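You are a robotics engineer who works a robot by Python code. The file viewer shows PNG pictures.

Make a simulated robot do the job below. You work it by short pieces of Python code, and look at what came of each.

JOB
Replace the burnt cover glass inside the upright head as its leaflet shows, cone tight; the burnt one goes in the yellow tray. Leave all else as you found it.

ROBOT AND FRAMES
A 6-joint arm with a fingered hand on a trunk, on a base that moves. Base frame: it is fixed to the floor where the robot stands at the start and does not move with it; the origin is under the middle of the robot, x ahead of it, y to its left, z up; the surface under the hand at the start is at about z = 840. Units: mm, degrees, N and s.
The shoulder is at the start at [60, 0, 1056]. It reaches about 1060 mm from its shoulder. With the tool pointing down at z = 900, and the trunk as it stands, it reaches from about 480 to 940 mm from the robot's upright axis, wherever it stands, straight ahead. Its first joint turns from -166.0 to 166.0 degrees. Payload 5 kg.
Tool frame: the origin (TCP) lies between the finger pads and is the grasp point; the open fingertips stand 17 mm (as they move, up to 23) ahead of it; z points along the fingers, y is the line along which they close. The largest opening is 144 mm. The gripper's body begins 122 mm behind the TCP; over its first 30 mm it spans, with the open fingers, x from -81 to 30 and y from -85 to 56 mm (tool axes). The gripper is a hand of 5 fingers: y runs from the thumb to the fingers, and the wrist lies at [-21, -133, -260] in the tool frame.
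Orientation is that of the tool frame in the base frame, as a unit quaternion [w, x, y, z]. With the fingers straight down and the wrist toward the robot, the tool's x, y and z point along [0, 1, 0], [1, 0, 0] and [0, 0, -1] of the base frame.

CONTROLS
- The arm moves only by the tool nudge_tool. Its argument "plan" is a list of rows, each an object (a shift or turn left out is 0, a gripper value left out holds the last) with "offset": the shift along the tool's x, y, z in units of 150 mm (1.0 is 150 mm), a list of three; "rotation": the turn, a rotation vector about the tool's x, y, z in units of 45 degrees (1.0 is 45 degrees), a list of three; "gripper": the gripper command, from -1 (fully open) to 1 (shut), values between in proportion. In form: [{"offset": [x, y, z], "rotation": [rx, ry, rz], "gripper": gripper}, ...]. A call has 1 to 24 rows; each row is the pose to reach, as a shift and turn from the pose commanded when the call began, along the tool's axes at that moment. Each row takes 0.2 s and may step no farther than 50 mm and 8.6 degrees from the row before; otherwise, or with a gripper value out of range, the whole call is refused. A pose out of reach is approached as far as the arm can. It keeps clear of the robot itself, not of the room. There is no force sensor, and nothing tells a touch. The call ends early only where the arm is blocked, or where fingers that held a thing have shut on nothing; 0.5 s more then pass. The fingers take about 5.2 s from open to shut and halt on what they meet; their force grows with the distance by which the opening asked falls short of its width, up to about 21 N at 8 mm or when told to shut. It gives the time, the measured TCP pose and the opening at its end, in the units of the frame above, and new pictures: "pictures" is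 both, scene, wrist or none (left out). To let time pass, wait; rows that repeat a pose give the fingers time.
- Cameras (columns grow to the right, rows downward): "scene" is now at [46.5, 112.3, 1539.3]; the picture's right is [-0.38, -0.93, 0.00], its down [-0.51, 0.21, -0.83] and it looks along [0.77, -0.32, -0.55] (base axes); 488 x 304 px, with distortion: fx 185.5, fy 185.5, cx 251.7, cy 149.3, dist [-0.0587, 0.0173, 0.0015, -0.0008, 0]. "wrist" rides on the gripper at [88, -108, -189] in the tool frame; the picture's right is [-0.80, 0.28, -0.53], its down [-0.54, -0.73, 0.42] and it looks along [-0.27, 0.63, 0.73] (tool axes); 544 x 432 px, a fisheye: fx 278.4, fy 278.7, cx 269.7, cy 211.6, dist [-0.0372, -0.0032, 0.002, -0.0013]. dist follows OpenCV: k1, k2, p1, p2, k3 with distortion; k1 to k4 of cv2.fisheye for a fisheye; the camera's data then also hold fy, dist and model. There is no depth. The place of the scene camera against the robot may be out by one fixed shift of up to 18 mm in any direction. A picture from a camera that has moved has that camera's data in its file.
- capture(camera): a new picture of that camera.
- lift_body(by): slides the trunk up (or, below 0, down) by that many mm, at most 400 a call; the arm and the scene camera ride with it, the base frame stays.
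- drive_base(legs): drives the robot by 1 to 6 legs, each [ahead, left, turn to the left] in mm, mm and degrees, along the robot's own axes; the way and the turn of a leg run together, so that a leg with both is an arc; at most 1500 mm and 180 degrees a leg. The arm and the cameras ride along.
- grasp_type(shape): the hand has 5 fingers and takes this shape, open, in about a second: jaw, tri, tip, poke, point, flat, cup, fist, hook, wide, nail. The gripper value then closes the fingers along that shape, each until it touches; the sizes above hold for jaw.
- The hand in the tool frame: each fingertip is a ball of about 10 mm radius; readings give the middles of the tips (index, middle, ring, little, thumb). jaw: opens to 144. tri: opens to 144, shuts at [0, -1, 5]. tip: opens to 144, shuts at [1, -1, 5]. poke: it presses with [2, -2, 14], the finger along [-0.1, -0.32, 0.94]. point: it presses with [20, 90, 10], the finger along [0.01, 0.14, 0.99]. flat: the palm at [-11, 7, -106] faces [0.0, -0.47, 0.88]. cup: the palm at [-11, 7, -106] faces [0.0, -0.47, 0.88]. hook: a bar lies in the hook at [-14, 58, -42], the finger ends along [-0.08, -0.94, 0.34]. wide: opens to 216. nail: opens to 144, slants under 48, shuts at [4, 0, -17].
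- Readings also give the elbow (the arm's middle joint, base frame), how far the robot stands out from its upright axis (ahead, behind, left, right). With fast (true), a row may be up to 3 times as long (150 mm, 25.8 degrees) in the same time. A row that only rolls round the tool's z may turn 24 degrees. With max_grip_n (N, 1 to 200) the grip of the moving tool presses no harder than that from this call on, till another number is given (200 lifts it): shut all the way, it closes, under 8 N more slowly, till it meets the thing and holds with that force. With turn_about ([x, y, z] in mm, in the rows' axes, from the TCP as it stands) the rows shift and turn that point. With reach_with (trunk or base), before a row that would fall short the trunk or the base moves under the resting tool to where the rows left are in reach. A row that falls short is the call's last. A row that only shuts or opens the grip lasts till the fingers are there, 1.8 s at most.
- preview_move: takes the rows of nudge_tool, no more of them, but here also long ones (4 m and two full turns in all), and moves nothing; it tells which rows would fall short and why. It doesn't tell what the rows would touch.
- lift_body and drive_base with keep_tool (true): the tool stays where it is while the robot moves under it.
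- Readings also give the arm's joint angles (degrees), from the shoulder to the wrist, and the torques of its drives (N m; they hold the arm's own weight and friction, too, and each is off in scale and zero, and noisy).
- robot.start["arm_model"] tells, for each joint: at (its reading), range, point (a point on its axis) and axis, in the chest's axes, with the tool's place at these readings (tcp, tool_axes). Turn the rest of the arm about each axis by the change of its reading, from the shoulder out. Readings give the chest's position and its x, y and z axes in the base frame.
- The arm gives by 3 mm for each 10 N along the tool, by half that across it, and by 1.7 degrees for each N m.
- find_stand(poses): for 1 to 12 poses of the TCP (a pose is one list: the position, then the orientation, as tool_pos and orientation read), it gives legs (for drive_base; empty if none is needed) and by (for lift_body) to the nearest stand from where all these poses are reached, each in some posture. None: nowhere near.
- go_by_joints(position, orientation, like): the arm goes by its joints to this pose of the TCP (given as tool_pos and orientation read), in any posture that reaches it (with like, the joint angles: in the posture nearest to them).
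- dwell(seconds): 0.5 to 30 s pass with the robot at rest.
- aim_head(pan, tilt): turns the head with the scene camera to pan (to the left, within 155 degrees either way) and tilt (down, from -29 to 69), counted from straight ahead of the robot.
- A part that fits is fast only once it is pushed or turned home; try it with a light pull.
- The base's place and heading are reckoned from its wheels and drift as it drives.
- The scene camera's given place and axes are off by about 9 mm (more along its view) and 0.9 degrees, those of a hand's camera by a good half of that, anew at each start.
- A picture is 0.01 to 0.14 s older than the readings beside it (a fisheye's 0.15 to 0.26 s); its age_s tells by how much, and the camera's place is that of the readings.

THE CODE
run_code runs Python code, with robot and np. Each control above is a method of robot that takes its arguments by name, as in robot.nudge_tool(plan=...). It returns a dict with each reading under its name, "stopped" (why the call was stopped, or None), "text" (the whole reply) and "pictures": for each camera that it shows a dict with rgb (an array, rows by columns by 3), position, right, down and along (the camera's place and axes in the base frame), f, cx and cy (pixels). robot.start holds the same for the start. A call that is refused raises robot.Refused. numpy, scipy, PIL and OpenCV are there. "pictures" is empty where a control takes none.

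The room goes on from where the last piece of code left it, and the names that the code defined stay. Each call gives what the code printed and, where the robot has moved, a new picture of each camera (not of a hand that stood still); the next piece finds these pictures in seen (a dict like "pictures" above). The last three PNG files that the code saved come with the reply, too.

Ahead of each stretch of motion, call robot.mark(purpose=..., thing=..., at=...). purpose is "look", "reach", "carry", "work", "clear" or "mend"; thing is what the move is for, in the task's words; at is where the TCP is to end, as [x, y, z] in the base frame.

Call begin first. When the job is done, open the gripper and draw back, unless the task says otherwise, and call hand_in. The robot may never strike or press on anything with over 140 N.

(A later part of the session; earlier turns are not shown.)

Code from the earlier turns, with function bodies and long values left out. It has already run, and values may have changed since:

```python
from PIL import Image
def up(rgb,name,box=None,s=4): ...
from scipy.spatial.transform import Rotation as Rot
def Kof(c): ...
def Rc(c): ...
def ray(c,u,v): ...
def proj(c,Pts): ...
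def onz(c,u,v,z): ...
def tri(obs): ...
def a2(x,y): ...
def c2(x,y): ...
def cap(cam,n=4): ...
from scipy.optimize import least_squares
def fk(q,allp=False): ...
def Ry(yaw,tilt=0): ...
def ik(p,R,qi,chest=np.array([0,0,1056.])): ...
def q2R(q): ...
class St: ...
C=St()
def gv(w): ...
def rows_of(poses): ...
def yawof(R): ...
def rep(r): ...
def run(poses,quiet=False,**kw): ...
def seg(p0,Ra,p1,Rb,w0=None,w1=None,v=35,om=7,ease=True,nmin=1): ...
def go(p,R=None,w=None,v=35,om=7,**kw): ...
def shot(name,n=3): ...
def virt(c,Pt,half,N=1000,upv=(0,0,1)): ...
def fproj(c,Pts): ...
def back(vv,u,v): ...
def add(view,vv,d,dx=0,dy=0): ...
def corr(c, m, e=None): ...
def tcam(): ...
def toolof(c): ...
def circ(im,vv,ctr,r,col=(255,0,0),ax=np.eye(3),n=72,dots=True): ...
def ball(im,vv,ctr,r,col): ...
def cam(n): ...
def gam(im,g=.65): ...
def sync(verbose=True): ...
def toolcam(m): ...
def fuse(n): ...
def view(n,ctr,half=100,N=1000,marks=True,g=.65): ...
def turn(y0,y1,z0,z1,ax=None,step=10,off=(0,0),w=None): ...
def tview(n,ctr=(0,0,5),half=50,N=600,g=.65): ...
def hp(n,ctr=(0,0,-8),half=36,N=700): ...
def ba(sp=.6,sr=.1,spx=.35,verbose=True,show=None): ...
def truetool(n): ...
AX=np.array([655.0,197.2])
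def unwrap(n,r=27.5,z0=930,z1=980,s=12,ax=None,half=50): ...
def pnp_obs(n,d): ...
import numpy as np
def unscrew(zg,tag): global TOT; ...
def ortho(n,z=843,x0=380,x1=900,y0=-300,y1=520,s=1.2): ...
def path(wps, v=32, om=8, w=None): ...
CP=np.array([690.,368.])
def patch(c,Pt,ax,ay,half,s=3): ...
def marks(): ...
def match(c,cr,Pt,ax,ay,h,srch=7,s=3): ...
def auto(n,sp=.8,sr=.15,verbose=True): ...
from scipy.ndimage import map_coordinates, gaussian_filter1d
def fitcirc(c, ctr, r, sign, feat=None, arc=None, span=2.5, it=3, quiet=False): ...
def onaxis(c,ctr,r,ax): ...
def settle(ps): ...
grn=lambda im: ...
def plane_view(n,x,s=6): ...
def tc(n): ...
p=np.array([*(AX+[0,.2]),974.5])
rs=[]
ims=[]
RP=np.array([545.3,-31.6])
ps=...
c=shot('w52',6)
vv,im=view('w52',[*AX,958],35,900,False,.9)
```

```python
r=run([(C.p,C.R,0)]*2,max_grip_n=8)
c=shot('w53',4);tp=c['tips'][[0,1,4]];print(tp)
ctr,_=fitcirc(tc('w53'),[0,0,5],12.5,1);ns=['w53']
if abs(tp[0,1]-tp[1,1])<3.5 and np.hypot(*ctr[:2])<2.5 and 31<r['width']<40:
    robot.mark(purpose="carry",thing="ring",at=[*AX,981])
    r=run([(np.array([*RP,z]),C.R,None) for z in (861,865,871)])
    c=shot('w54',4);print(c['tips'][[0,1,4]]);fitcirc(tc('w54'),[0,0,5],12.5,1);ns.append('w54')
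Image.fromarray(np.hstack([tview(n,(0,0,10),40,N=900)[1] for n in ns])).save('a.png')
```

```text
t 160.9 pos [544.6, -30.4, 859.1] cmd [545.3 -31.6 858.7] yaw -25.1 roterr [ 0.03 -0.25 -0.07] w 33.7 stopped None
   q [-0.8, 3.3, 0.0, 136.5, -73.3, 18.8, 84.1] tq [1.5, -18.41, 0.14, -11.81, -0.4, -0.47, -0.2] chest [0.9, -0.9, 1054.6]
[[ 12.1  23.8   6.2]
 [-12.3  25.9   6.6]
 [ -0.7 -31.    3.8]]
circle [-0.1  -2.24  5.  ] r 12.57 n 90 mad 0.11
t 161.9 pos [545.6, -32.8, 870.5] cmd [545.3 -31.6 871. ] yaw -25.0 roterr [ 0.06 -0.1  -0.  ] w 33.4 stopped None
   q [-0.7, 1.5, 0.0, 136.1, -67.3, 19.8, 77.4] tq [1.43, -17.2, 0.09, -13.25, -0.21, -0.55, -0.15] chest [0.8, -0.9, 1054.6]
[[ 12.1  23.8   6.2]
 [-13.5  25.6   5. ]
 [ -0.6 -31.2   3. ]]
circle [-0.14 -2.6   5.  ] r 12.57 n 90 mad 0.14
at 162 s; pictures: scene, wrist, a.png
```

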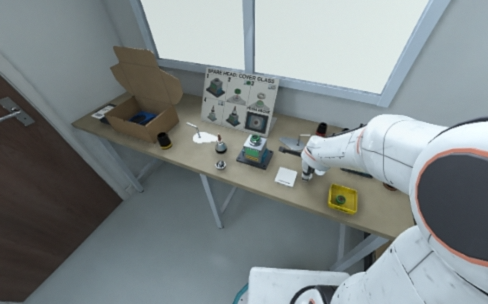

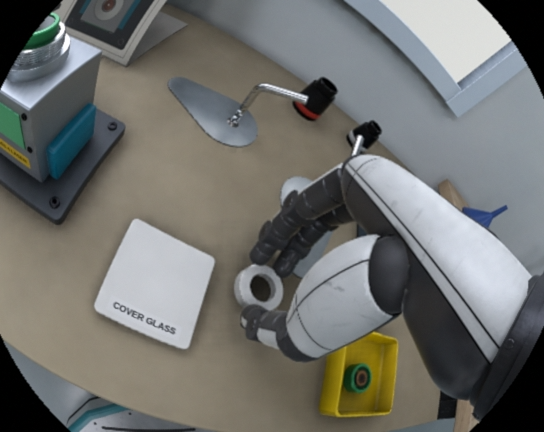

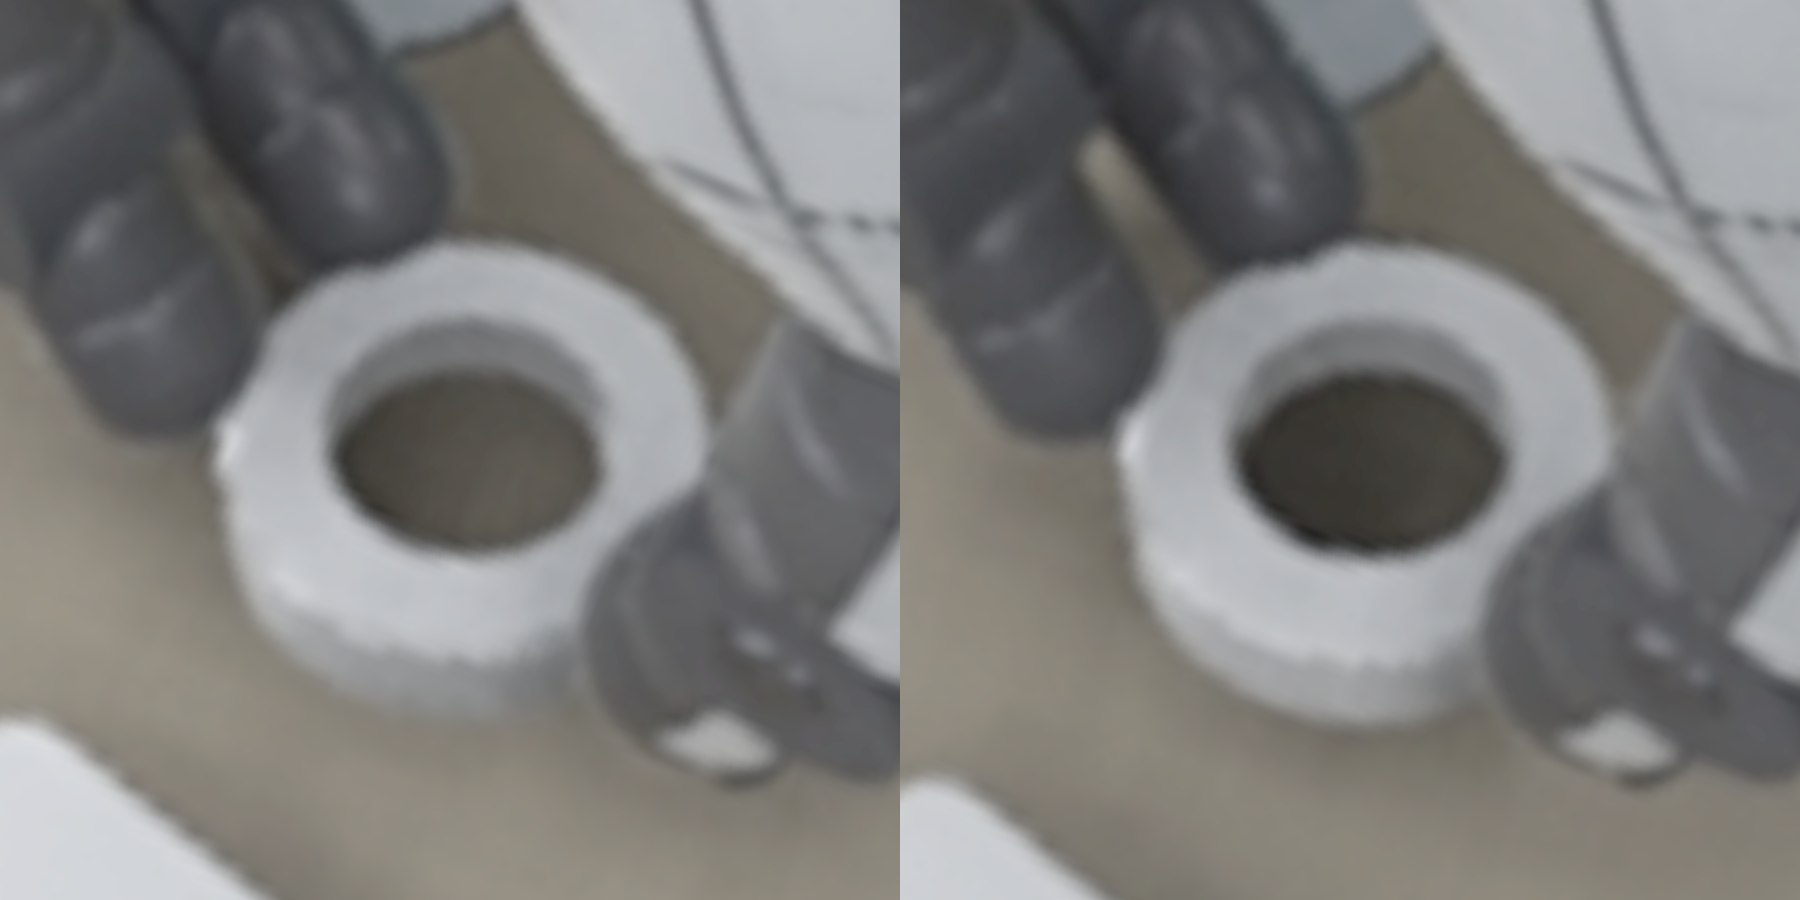

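```python
GC=np.array([654.95,197.9])
A3=GC-(C.R@[-.3,-2.4,0])[:2]
robot.mark(purpose="carry",thing="ring",at=[*A3,981])
ps=path([(*RP,895,-25),(560,20,965,-25),(610,125,1010,-25),(650,188,1010,-25),(*A3,994,-25)],v=24)+[(np.array([*A3,991.]),C.R,None)]*3
r=run(ps)
c=shot('w55',6);tp,tR=auto('w55');print(c['tips'][[0,1,4]])
ctr,_=fitcirc(tc('w55'),[0,-2.4,5.4],12.5,1);print('ring top centre',tp+tR@ctr)
Image.fromarray(np.hstack([tview(n,(0,0,12),40,N=900)[1] for n in('w54','w55')])).save('a.png')
```

```text
t 165.8 pos [658.0, 197.5, 990.6] cmd [657.25 197.16 991.  ] yaw -25.1 roterr [ 0.    0.   -0.07] w 33.6 stopped None
   q [-26.6, 15.6, 0.0, 99.0, -54.3, 55.7, 59.5] tq [0.95, -25.62, -0.23, -16.28, -1.33, -1.24, -0.11] chest [0.9, 1.8, 1056.3]
w55 e [-0.55 -0.09 -0.16  0.08  0.07 -0.11] bFL:0.1 bFR:0.1 bBL:0.2 pFL:0.0 pFR:0.2 pBR:0.5 lc:0.1 l1:0.0 l2:0.1 l3:0.1 l4:0.1
   true [657.89 197.48 989.63] true-cmd [ 0.64  0.32 -1.37] [ 0.03  0.02 -0.15]
[[ 12.1  23.8   6.2]
 [-13.5  25.6   5. ]
 [ -0.6 -31.2   3. ]]
circle [-0.29 -2.35  5.4 ] r 12.57 n 90 mad 0.11
ring top centre [655.64 198.22 984.23]
at 166 s; pictures: scene, wrist, a.png
```

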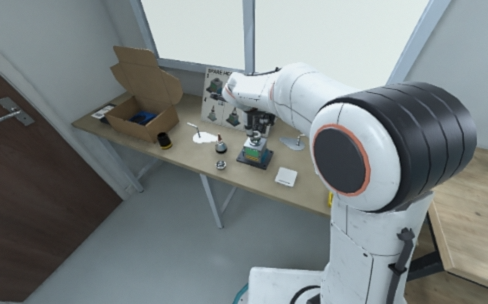

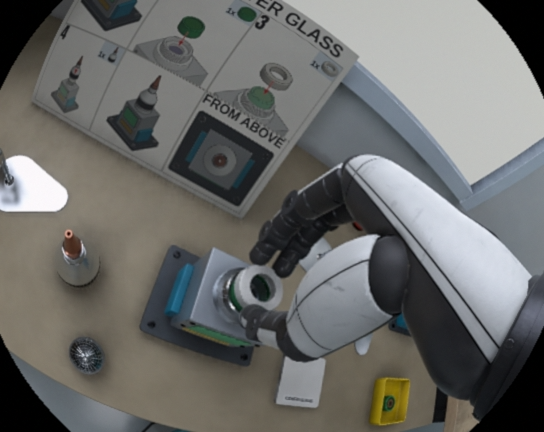

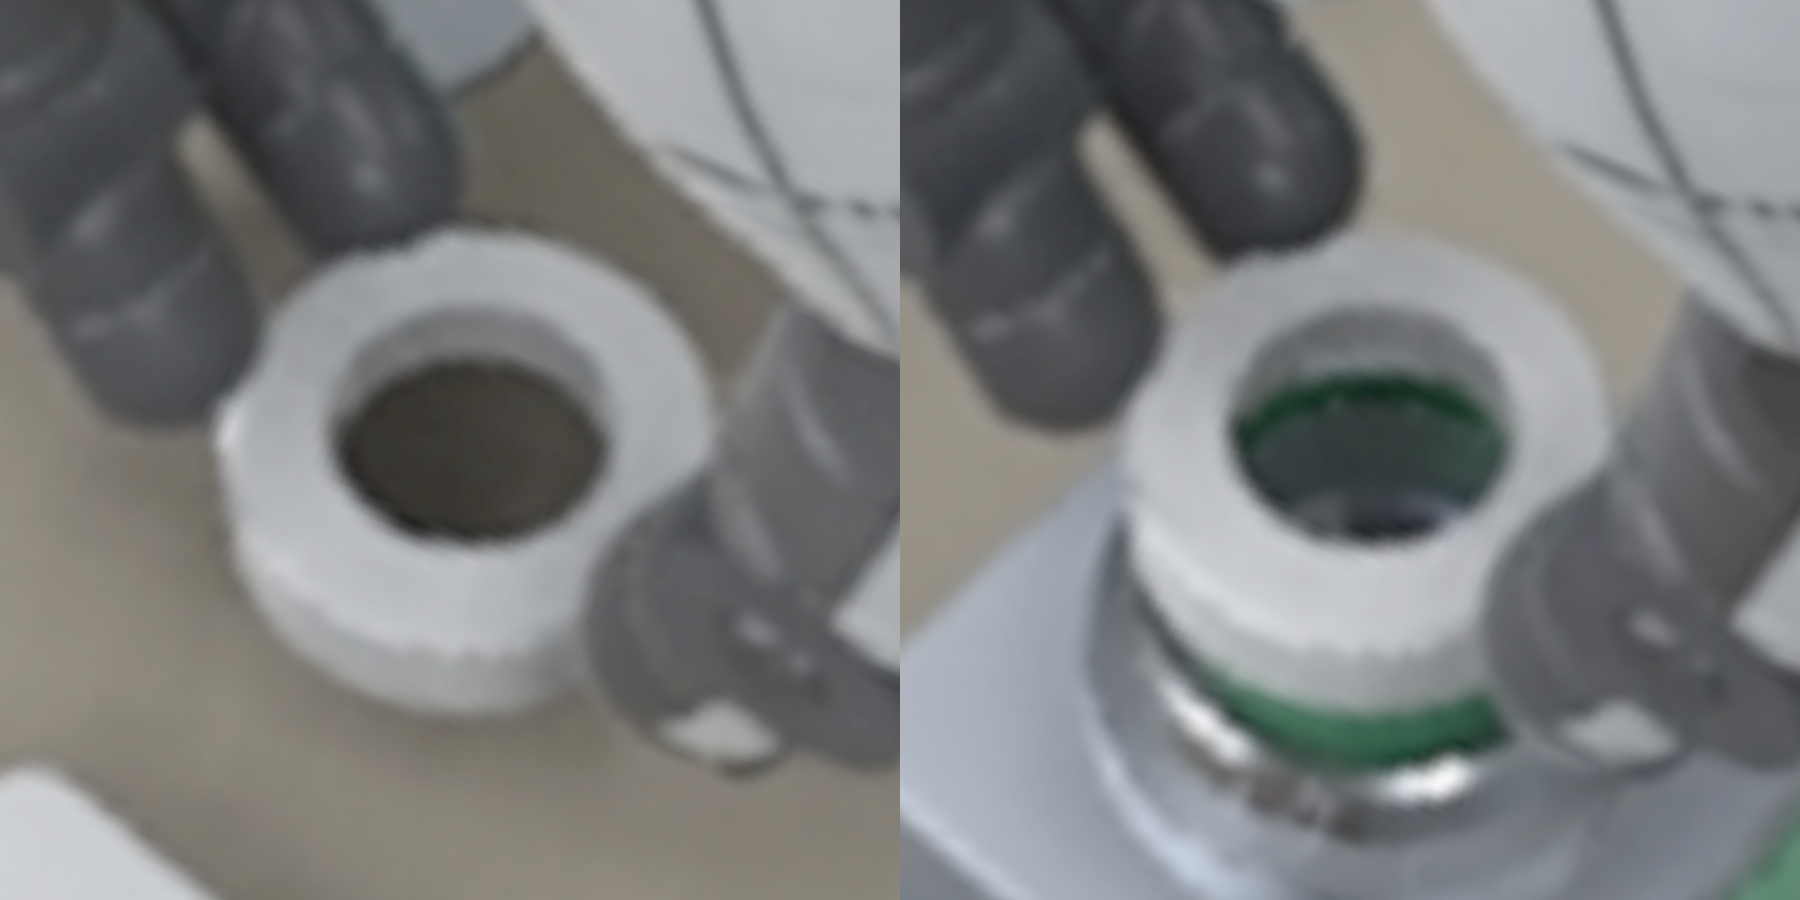

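```python
A3=A3+[-.65,-.2]
r=run([(np.array([*A3,z]),C.R,None) for z in (989.5,988,986.5,985,983.5,982.5,981.7,981.7,981.7)])
c=shot('w56',6);tp,tR=auto('w56');print(c['tips'][[0,1,4]])
ctr,_=fitcirc(tc('w56'),[0,-2.4,5.4],12.5,1);print('ring top centre',tp+tR@ctr)
ims=[]
for n in ('w30','w56'):
    vv,im=view(n,[*AX,966],35,800,False,.8)
    circ(im,vv,[655,197.3,976.5],12.5,(255,0,0),n=40)
    ims.append(im)
Image.fromarray(np.hstack(ims)).save('b.png')
```

```text
t 167.7 pos [656.4, 196.7, 982.1] cmd [656.6  196.96 981.7 ] yaw -25.2 roterr [ 0.    0.   -0.16] w 33.9 stopped None
   q [-26.6, 15.8, 0.0, 99.7, -54.6, 54.8, 60.7] tq [1.41, -22.99, 0.84, -13.55, -0.96, -0.84, -0.25] chest [0.8, 1.7, 1056.3]
w56 e [ 0.15 -0.67 -1.29  0.   -0.07 -0.1 ] bFL:0.1 bFR:0.3 bBL:0.1 pFL:0.2 pFR:0.1 pBR:0.4 lc:0.0 l1:0.2 l2:0.2 l3:0.1 l4:0.2 s3:0.7
   true [656.86 197.38 982.53] true-cmd [0.26 0.42 0.83] [ 0.02 -0.11 -0.18]
[[ 12.1  23.8   6.2]
 [-13.5  25.6   5. ]
 [ -0.6 -31.2   3. ]]
circle [-0.85 -2.18  5.4 ] r 12.57 n 90 mad 0.10
ring top centre [654.54 197.54 977.13]
at 168 s; pictures: scene, wrist, b.png
```

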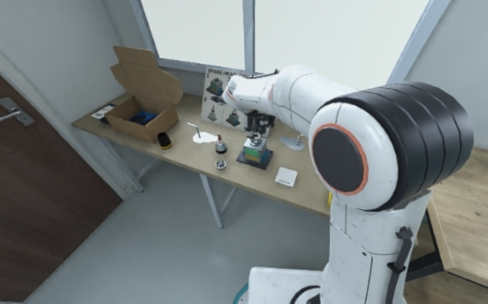

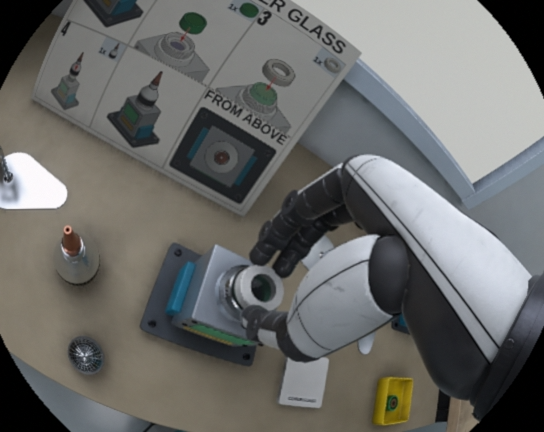

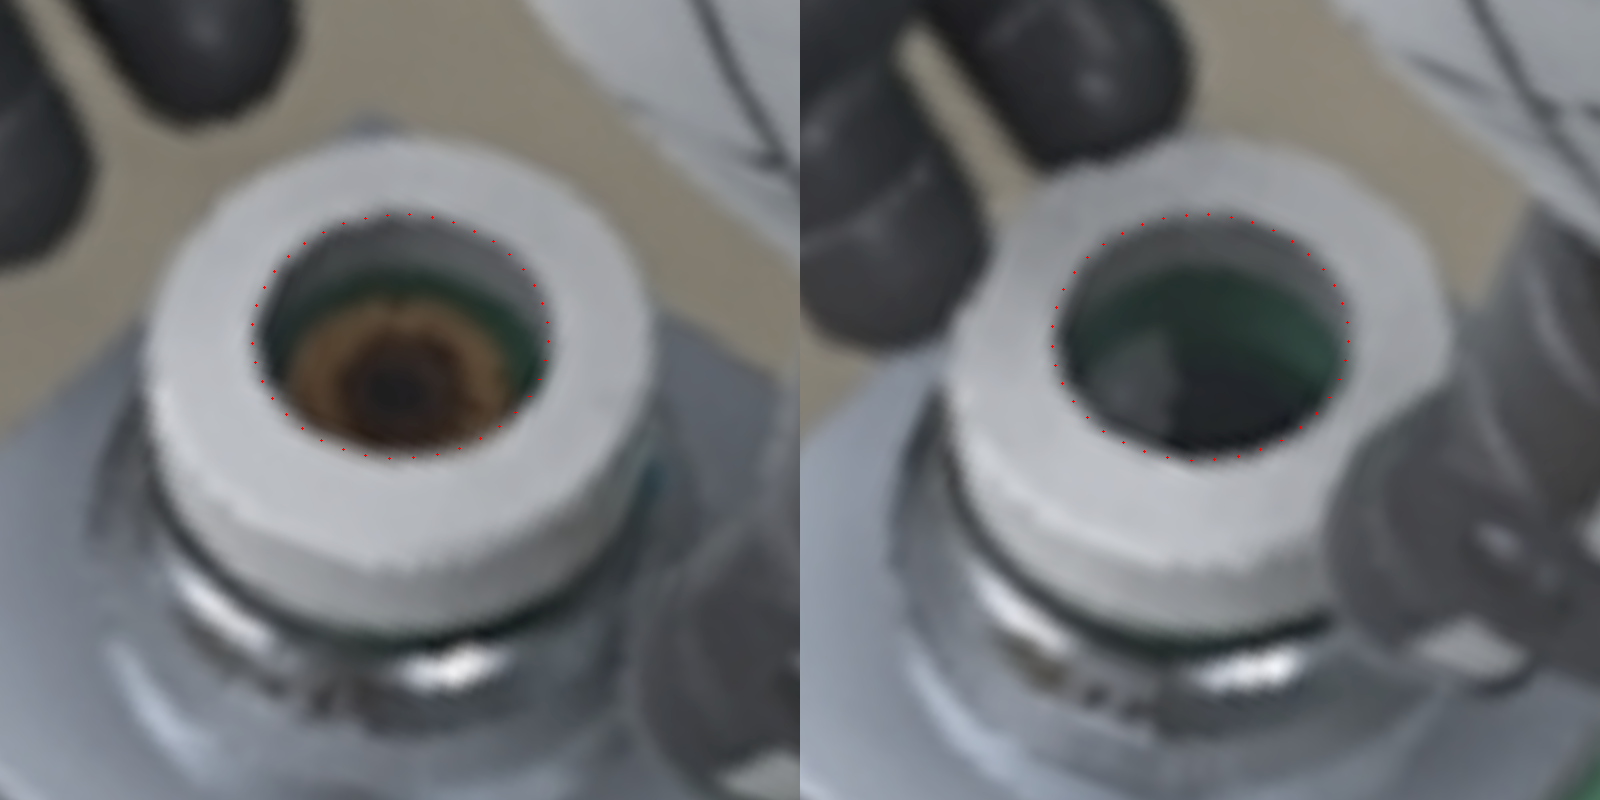

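```python
robot.mark(purpose="clear",thing="ring",at=[*A3,1020])
p=np.array([*A3,983.2])
r=run([(p,C.R,None),(p,C.R,76),(p,C.R,76)]);assert r['width']>70
c=shot('w57',6);auto('w57')
c=cam('w57');print(onaxis(c,*fitcirc(c,[*AX,976.5],12.5,1),AX))
ims=[]
for n in ('w30','w57'):
    vv,im=view(n,[*AX,966],35,800,False,.8)
    circ(im,vv,[655,197.3,976.5],12.5,(255,0,0),n=40)
    ims.append(im)
Image.fromarray(np.hstack(ims)).save('b.png')
# cone on the bench
K={n:view(n,[*CP,905],70,600,False) for n in ('w28','w57','w35')}
for n in K: circ(K[n][1],K[n][0],[*CP,868],29,(255,0,0))
Image.fromarray(np.hstack([K[n][1] for n in K])).save('a.png')
```

```text
t 170.3 pos [656.5, 195.5, 983.0] cmd [656.6  196.96 983.2 ] yaw -25.2 roterr [ 0.    0.   -0.16] w 76.6 stopped None
   q [-26.6, 15.7, 0.0, 99.9, -54.7, 54.8, 60.7] tq [0.87, -25.14, -0.35, -14.96, -1.33, -1.16, -0.17] chest [0.9, 1.8, 1056.3]
w57 e [ 0.55  0.46  0.85 -0.02 -0.04 -0.13] bFL:0.0 bBL:0.1 pFL:0.2 pFR:0.0 lc:0.1 l1:0.2 l2:0.1 l3:0.1 l4:0.1 s3:0.8
   true [656.83 197.23 982.45] true-cmd [ 0.23  0.27 -0.75] [ 0.03 -0.1  -0.18]
circle [654.52 197.03 976.5 ] r 12.62 n 90 mad 0.10
(array([654.52, 197.02, 976.47]), np.float64(12.620402553839337))
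at 170 s; pictures: scene, wrist, b.png, a.png
```

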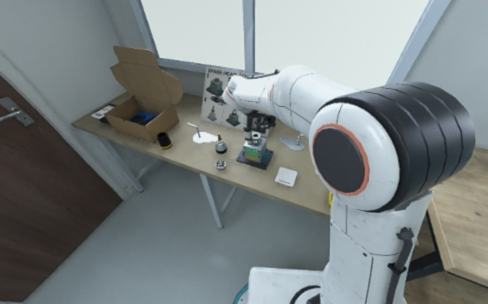

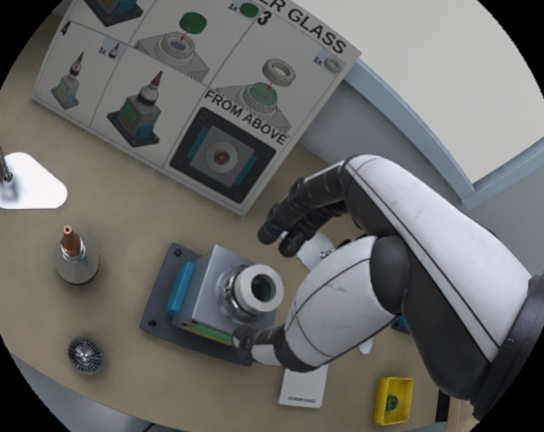

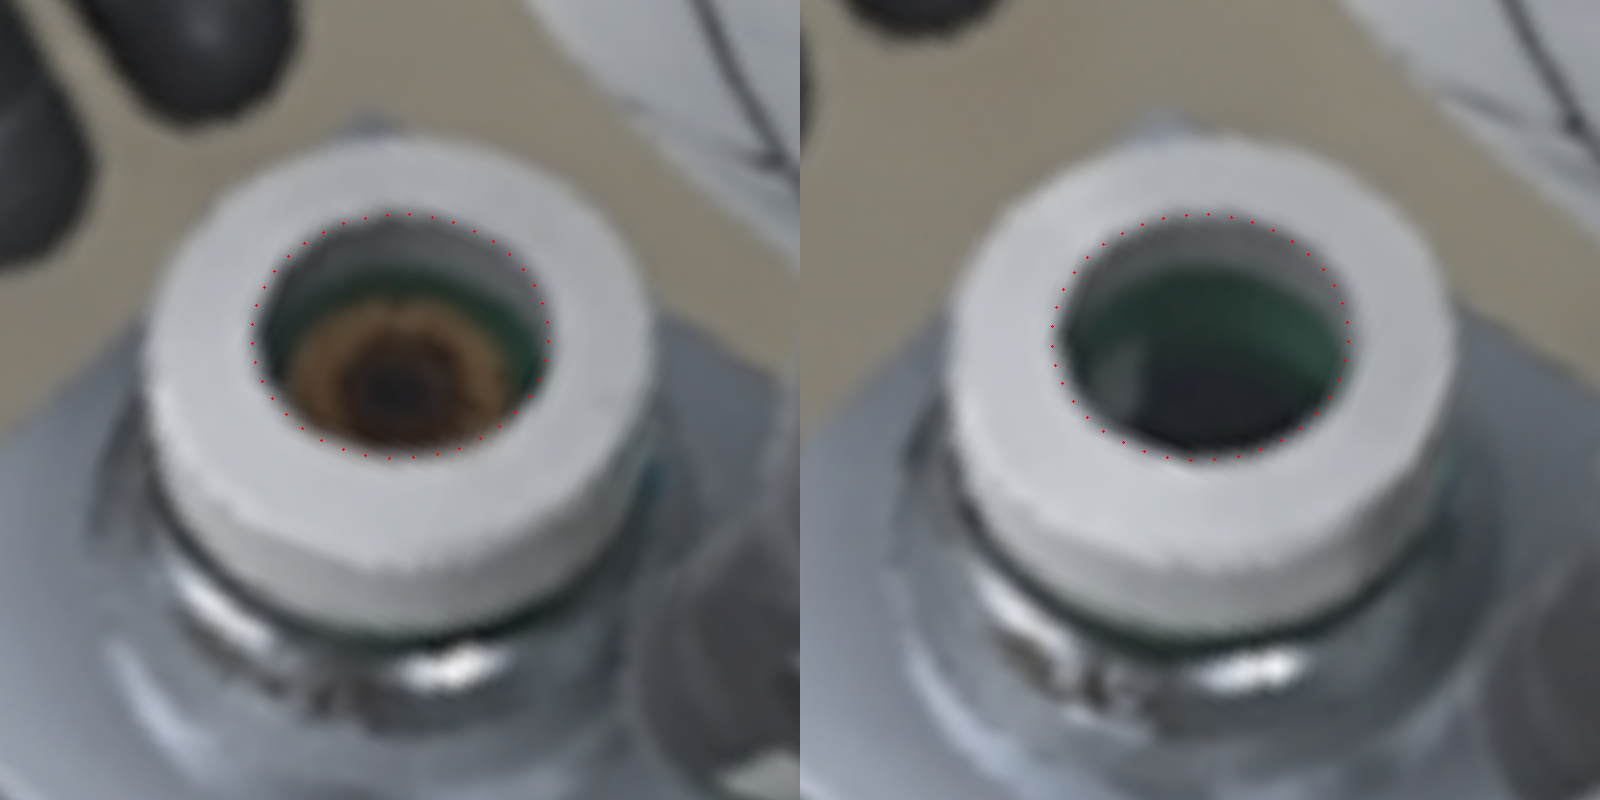

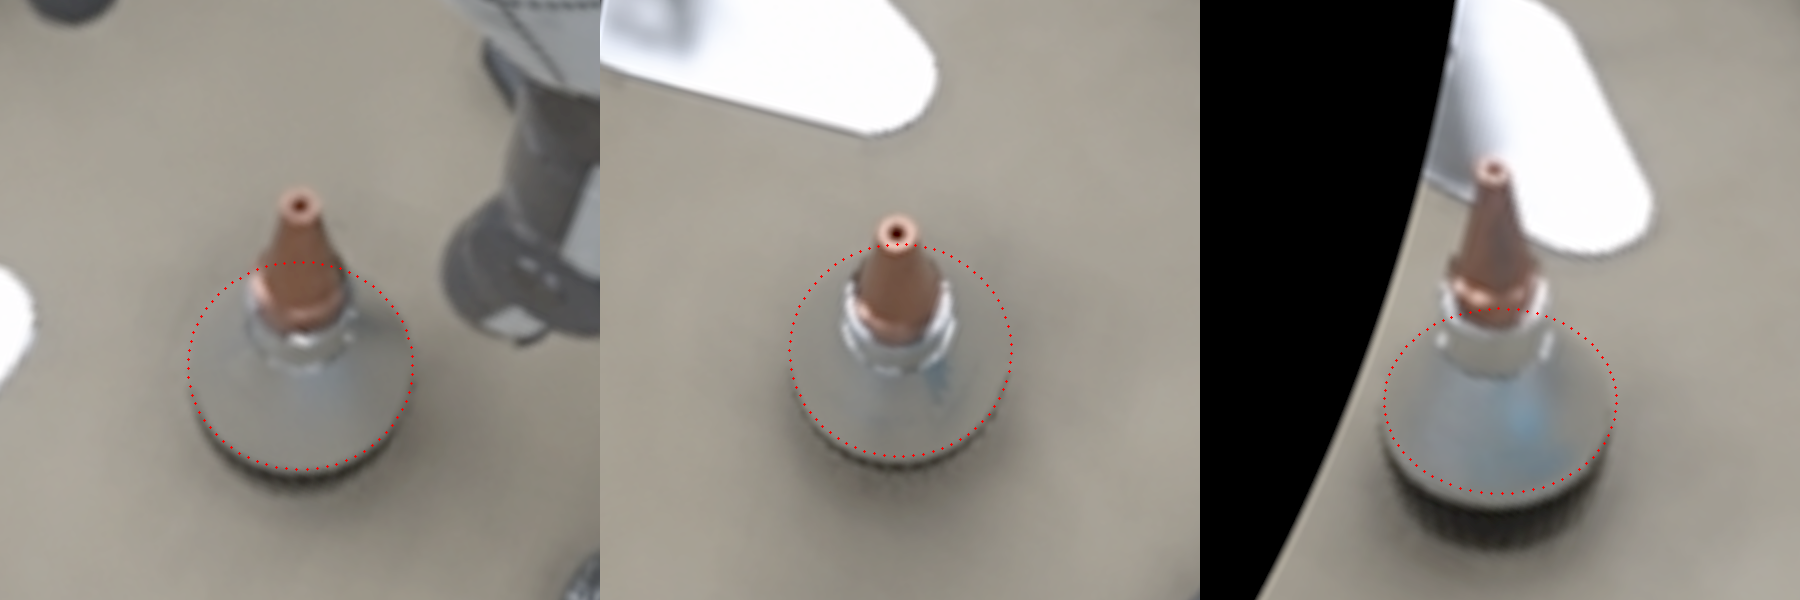

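```python
ct,e=tri([(K['w28'][0],299,205),(K['w57'][0],297,232),(K['w35'][0],293,169)]);print(ct,e)
CP2=(ct[:2]+np.array([689,368]))/2
robot.mark(purpose="reach",thing="cone",at=[*CP2,861.5])
ps=path([(*A3,1012,-24),(668,260,1020,-15),(687,355,1005,-3),(*CP2,975,0),(*CP2,885,0)],v=28)+[(np.array([*CP2,z]),Ry(0),None) for z in (873,865,861.5,861.5,861.5)]
r=run(ps)
c=shot('w58',4)
Image.fromarray(np.hstack([tview(n,half=70,N=800)[1] for n in('w27','w58')])).save('a.png')
```

```text
[689.1  368.13 949.13] [1.2620732056080133, 0.43312856972371017, 0.8747817013312645]
t 174.0 pos [687.4, 366.6, 861.3] cmd [689.05 368.06 861.5 ] yaw -0.0 roterr [0.   0.16 0.  ] w 76.6 stopped None
   q [-34.9, 36.1, 0.0, 87.8, -50.8, 36.2, 57.1] tq [1.06, -32.21, 0.48, -15.26, -0.78, -1.16, -0.14] chest [1.2, 2.3, 1056.3]
at 174 s; pictures: scene, wrist, a.png
```

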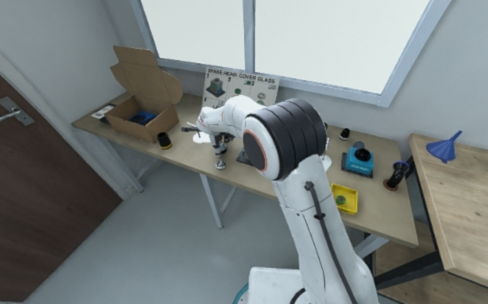

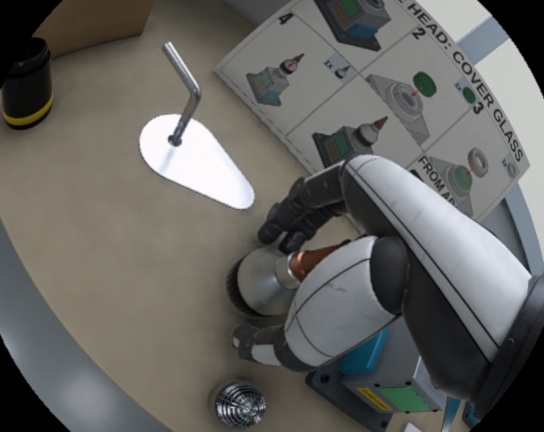

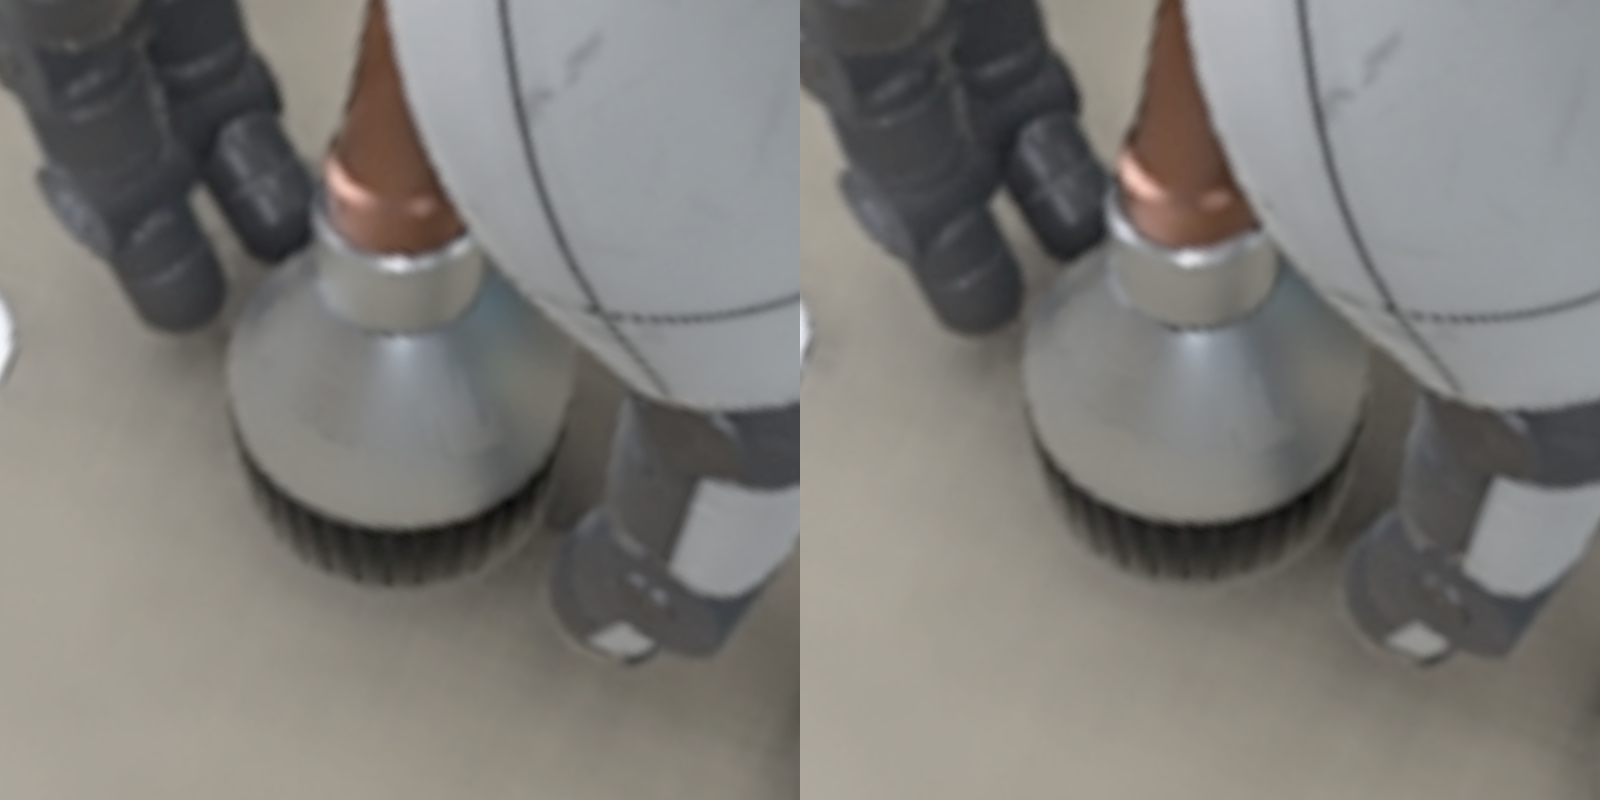

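```python
r=run([(C.p,C.R,0)]*2,max_grip_n=200)
c=shot('w59',4);tp=c['tips'][[0,1,4]];print(tp)
assert abs(tp[0,1]-tp[1,1])<3.5 and 42<r['width']<54
robot.mark(purpose="carry",thing="cone",at=[*AX,971])
ps=[(np.array([*CP2,z]),C.R,None) for z in (865,873)]
run(ps,quiet=True)
ps=path([(*CP2,920,2),(686,350,990,25),(668,260,1028,80),(*AX,1022,122),(*AX,1008,125)],om=7.5,v=28)+[(np.array([*AX,1004.]),Ry(125),None)]*3
r=run(ps)
c=shot('w60',6);tp,tR=auto('w60');print(c['tips'][[0,1,4]])
for n in ('w19_1','w22_2','w23_2','w24','w58','w59','w60'):
    print(n,end=' ');fitcirc(tc(n),[0,0,-7],29,-1,arc=[(-75,25)] if False else [(-25,70)])
Image.fromarray(np.hstack([tview(n,(0,0,-5),55,N=600)[1] for n in('w23_2','w59','w60')])).save('a.png')
```

```text
t 176.1 pos [688.7, 368.1, 862.3] cmd [689.05 368.06 861.5 ] yaw -0.0 roterr [0.   0.16 0.  ] w 45.4 stopped None
   q [-34.9, 36.0, 0.0, 87.9, -50.8, 36.2, 57.2] tq [1.11, -32.32, 0.2, -14.59, -0.7, -1.25, -0.21] chest [1.1, 2.2, 1056.3]
[[ 12.5  31.9   5.9]
 [-12.1  31.5   4.7]
 [ -0.6 -36.8   3.7]]
t 181.7 pos [653.9, 196.0, 1003.6] cmd [ 655.   197.2 1004. ] yaw 125.0 roterr [-0.36  0.37  0.02] w 45.3 stopped None
   q [-8.3, 46.5, 0.0, 49.8, -11.2, 125.5, -159.4] tq [1.52, -34.16, 0.69, -14.58, 2.14, 1.85, -0.13] chest [2.6, 1.3, 1056.2]
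w60 e [ 0.17 -0.31  0.17 -0.02  0.01  0.12] bFR:0.0 bBR:0.1 pFL:0.1 pFR:0.2 pBR:0.1 pBL:0.1 l1:0.2 l3:0.1 l4:0.1 s4:1.7
   true [ 655.2   196.9  1003.64] true-cmd [ 0.2  -0.3  -0.36] [-0.29  0.3   0.11]
[[ 12.5  31.9   5.9]
 [-12.6  31.4   6.1]
 [  1.6 -37.    3.5]]
w19_1 circle [-0.41  1.47 -7.  ] r 28.88 n 24 mad 0.10
w22_2 circle [-0.6   0.94 -7.  ] r 28.77 n 24 mad 0.10
w23_2 circle [-0.64  0.94 -7.  ] r 28.58 n 24 mad 0.09
w24 circle [ 4.51 -2.94 -7.  ] r 27.20 n 24 mad 0.11
w58 circle [ 2.72 -1.87 -7.  ] r 27.82 n 24 mad 0.10
w59 circle [ 2.64 -3.27 -7.  ] r 27.73 n 24 mad 0.09
w60 circle [ 4.1  -3.52 -7.  ] r 26.91 n 24 mad 0.08
at 182 s; pictures: scene, wrist, a.png
```

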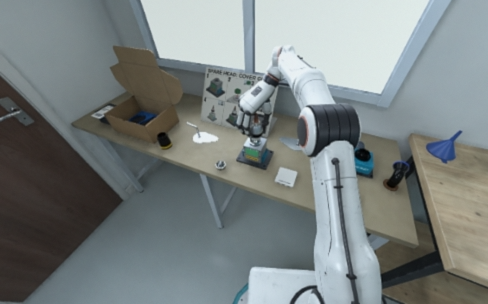

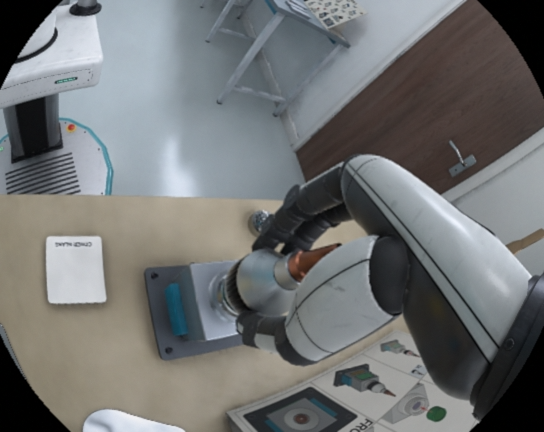

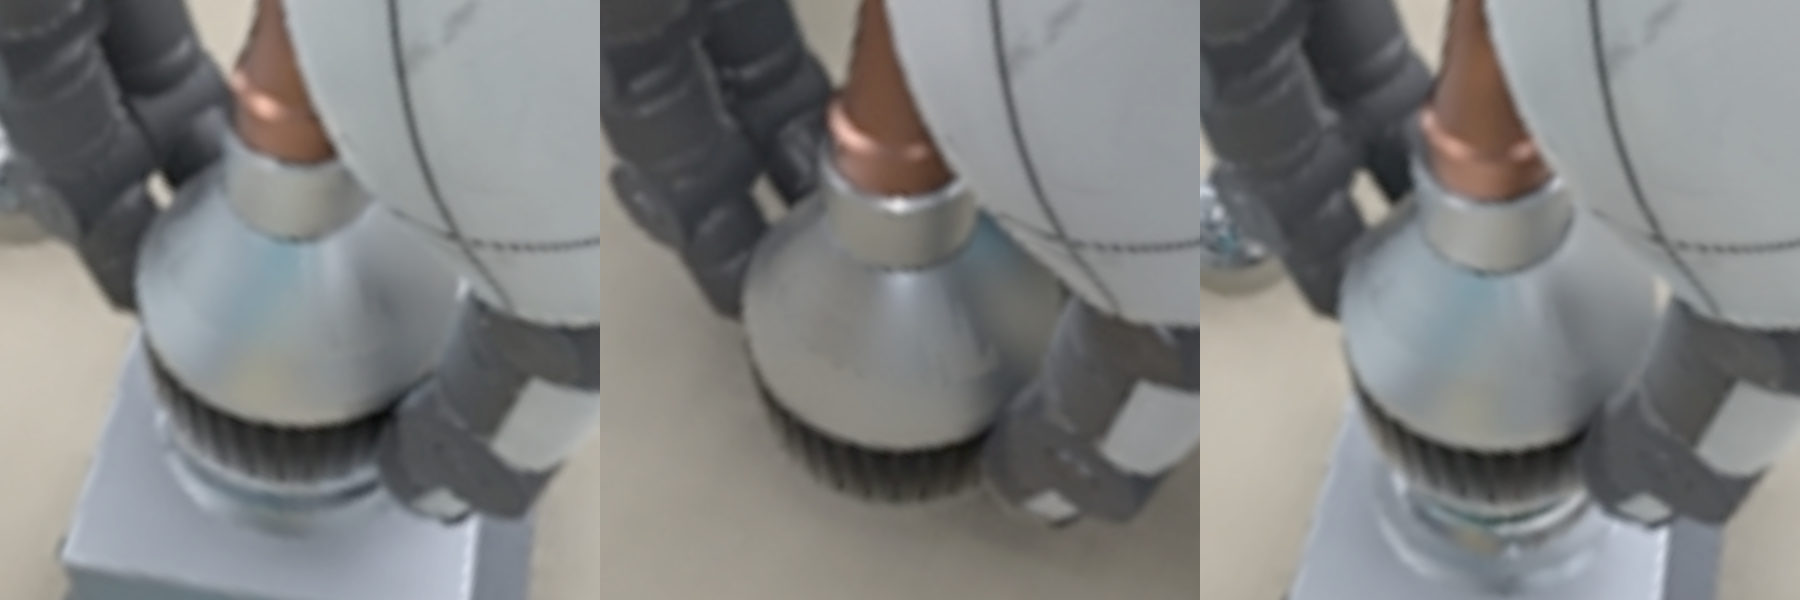

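```python
def fitfix(c,ctr,r,sign,arc,span=2.5,feat=None):
    F=c['rgb'].astype(float).mean(2) if feat is None else feat(c['rgb'].astype(float));ctr=np.array(ctr,float)
    a0=np.arctan2(*(c['position'][:2]-ctr[:2])[::-1]);a=a0+np.radians(np.concatenate([np.arange(p,q,3) for p,q in arc]))
    for k in range(3):
        rr=r+np.arange(-span,span+.01,.1);pts=[]
        for t in a:
            Pp=ctr+np.outer(rr,[np.cos(t),np.sin(t),0]);uv=fproj(c,Pp)
            g=sign*gaussian_filter1d(map_coordinates(F,[uv[:,1],uv[:,0]],order=1),3,order=1,mode='nearest');i=g.argmax()
            if 1<i<len(rr)-2: pts.append(Pp[i,:2])
        pts=np.array(pts);s=least_squares(lambda x:np.hypot(*(pts-x).T)-r,ctr[:2],loss='cauchy',f_scale=.3);ctr[:2]=s.x;span=1.8
    return ctr
red=lambda im:im[...,0]-im[...,2]
def conein(n,zr,show=True):
    c=tc(n);a=fitfix(c,[0,0,zr],29,-1,[(-25,70)]);b=fitfix(c,[a[0],a[1],zr-44.5],10,-1,[(-35,65)],feat=red)
    print(n,'rim',a,'nozzle foot',b,'lean',b[:2]-a[:2]);
    vv,im=tview(n,(0,0,-5),50,600);circ(im,vv,a,29,n=60);circ(im,vv,b,10,(0,255,0),n=30);circ(im,vv,a+[0,0,26.5],28,(255,255,0),n=60)
    return a,b,im
o=[conein(n,z) for n,z in (('w5',-8.6),('w11',-5.0),('w23_2',-9.2),('w58',-3.3),('w59',-3.3),('w60',-3.3))]
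Image.fromarray(np.vstack([np.hstack([x[2] for x in o[:3]]),np.hstack([x[2] for x in o[3:]])])).save('a.png')
for n in ('w5','w11'):
    p_,R_=truetool(n);print(n,R_.T@(np.array([*AX,974])-p_))
```

```text
w5 rim [-0.03 -0.68 -8.6 ] nozzle foot [  0.78  -1.1  -53.1 ] lean [ 0.81 -0.41]
w11 rim [-0.4 -0.7 -5. ] nozzle foot [  0.68  -0.82 -49.5 ] lean [ 1.08 -0.12]
w23_2 rim [-0.34  0.15 -9.2 ] nozzle foot [ -0.07   0.19 -53.7 ] lean [0.27 0.04]
w58 rim [ 0.32  0.42 -3.3 ] nozzle foot [  1.07   0.56 -47.8 ] lean [0.75 0.14]
w59 rim [ 0.16 -0.96 -3.3 ] nozzle foot [  1.35  -0.87 -47.8 ] lean [1.19 0.09]
w60 rim [ 0.87 -0.8  -3.3 ] nozzle foot [  2.33  -0.57 -47.8 ] lean [1.46 0.23]
w5 [ 0.61 -0.76 -8.22]
w11 [-0.83 -0.33 -3.99]
at 182 s; pictures: a.png
```

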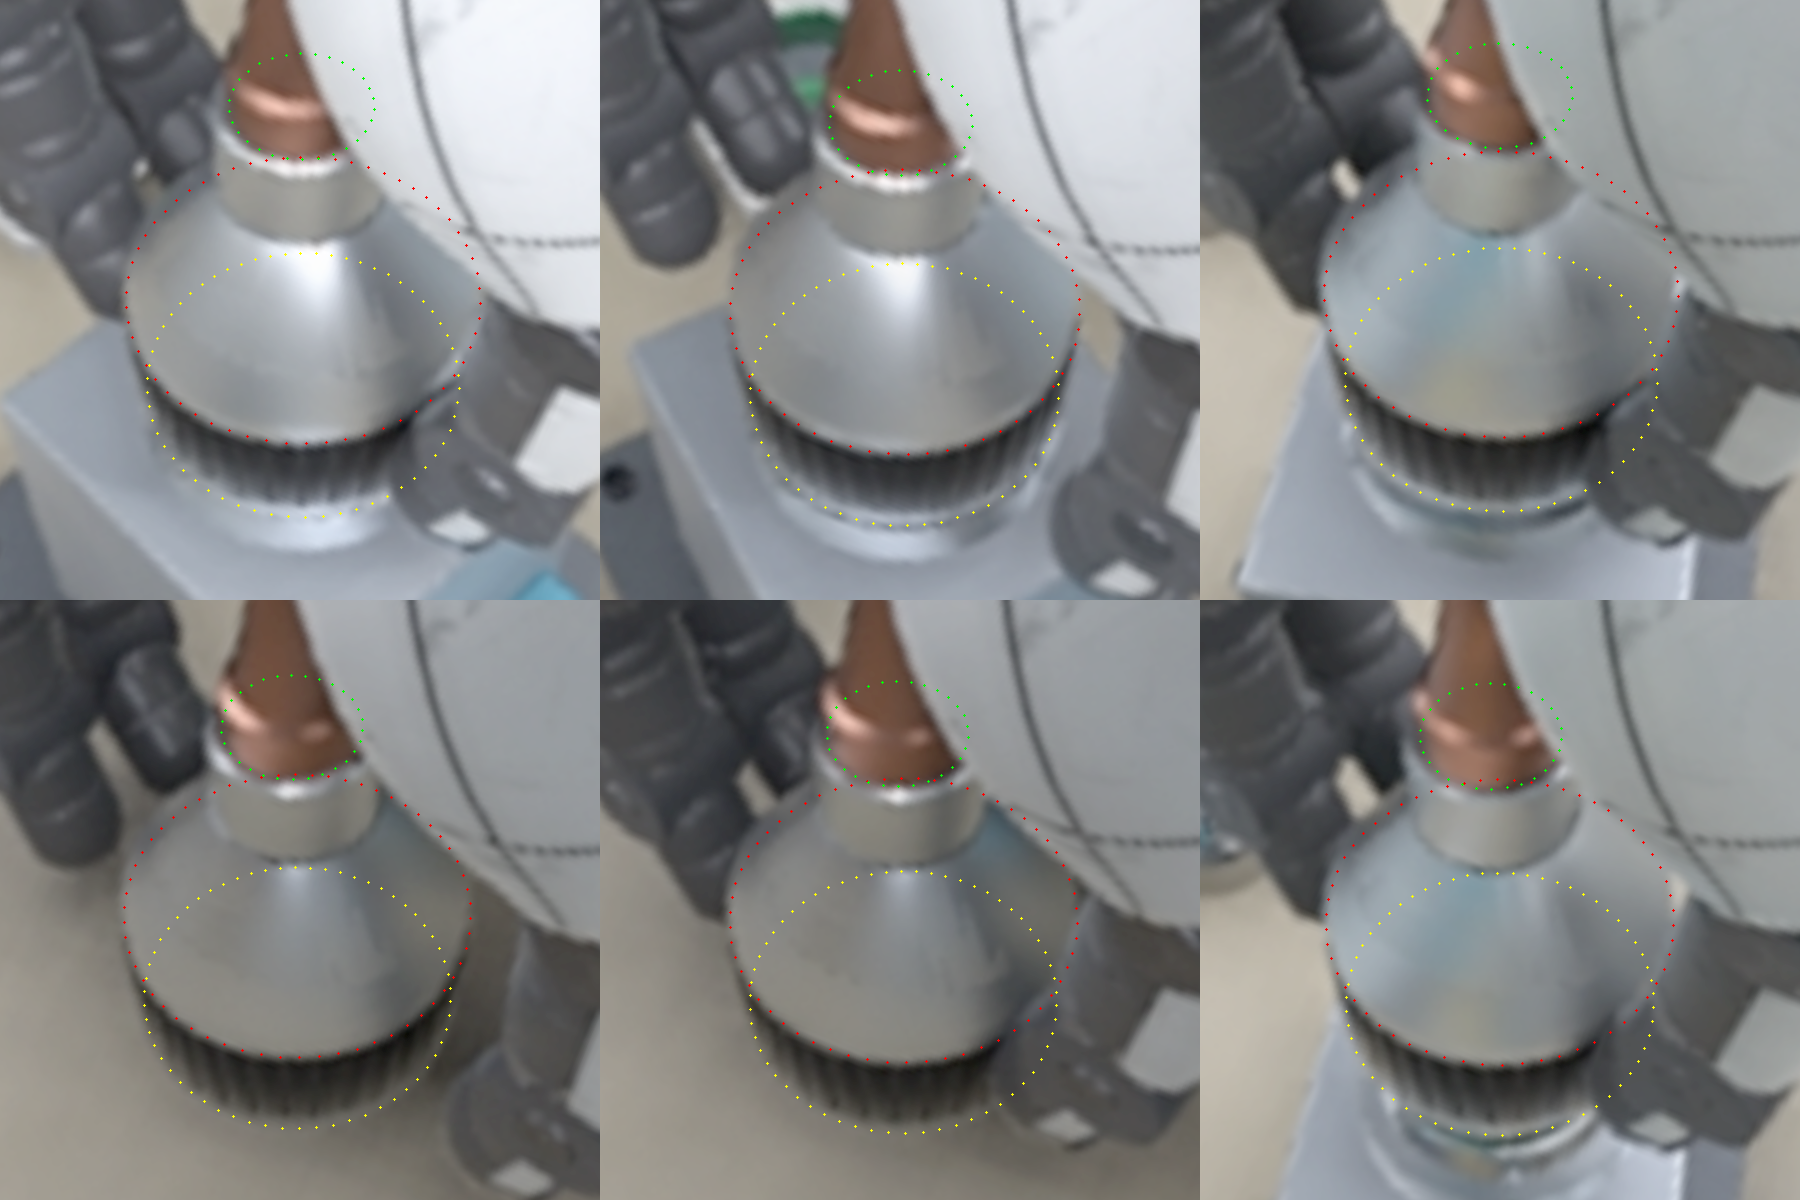

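```python
A4=AX+[0,1.5];R4=Rot.from_euler('y',.4,degrees=True).as_matrix()@Ry(125)
r=run([(np.array([*A4,z]),R4,None) for z in (1002.5,1000,997,994,991,988,985.5,983.5,981.5,979.5,978,978,978)])
c=shot('w61',5);tp,tR=auto('w61');print(c['tips'][[0,1,4]]);o=[conein('w61',-3.3)]
if tp[2]-C.p[2]<.8:
    r=run([(np.array([*A4,z]),R4,None) for z in (976.5,975,973.5,972.3,972.3,972.3)])
    c=shot('w62',5);tp,tR=auto('w62');print(c['tips'][[0,1,4]]);o.append(conein('w62',-3.3))
n='w62' if len(o)>1 else 'w61'
Image.fromarray(np.hstack([view(k,[*AX,965],50,800,False)[1] for k in('w22_2',n)])).save('a.png')
```

```text
t 184.7 pos [656.3, 198.3, 978.0] cmd [655.  198.7 978. ] yaw 125.0 roterr [ 0.12 -0.    0.02] w 44.8 stopped None
   q [-8.2, 46.9, 0.0, 52.8, -8.5, 121.2, -158.8] tq [1.77, -34.0, 0.01, -14.14, 2.41, 1.71, -0.13] chest [2.6, 1.3, 1056.2]
w61 e [0.65 0.07 1.32 0.04 0.07 0.03] bFR:0.2 bBR:0.0 pFL:0.1 pFR:0.2 pBR:0.2 pBL:0.1 l1:0.1 l4:0.1
   true [654.73 198.33 978.03] true-cmd [-0.27 -0.37  0.03] [0.07 0.14 0.06]
[[ 12.5  31.9   5.9]
 [-12.9  32.3   6.4]
 [  0.  -37.8   3.4]]
w61 rim [ 0.36 -0.71 -3.3 ] nozzle foot [  2.14  -0.11 -47.8 ] lean [1.78 0.59]
t 186.0 pos [654.8, 199.8, 975.3] cmd [655.  198.7 972.3] yaw 124.9 roterr [ 0.01 -0.04 -0.09] w 46.0 stopped None
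   q [-8.3, 46.9, 0.0, 53.2, -8.1, 120.4, -158.5] tq [1.75, -29.81, 0.73, -12.04, 1.34, 0.93, -0.29] chest [2.2, 1.3, 1056.2]
w62 e [ 0.1  -0.18  0.59 -0.15  0.04 -0.05] bFR:0.2 bBR:0.1 pFL:0.1 pFR:0.2 pBR:0.2 pBL:0.1 l4:0.0
   true [654.75 199.21 975.47] true-cmd [-0.25  0.51  3.17] [ 0.   -0.02 -0.05]
[[ 12.1  30.2   4.9]
 [-11.6  30.7   5.3]
 [ -0.5 -38.4   3.8]]
w62 rim [ 0.26 -0.96 -3.3 ] nozzle foot [  1.38  -0.46 -47.8 ] lean [1.12 0.5 ]
at 186 s; pictures: scene, wrist, a.png
```

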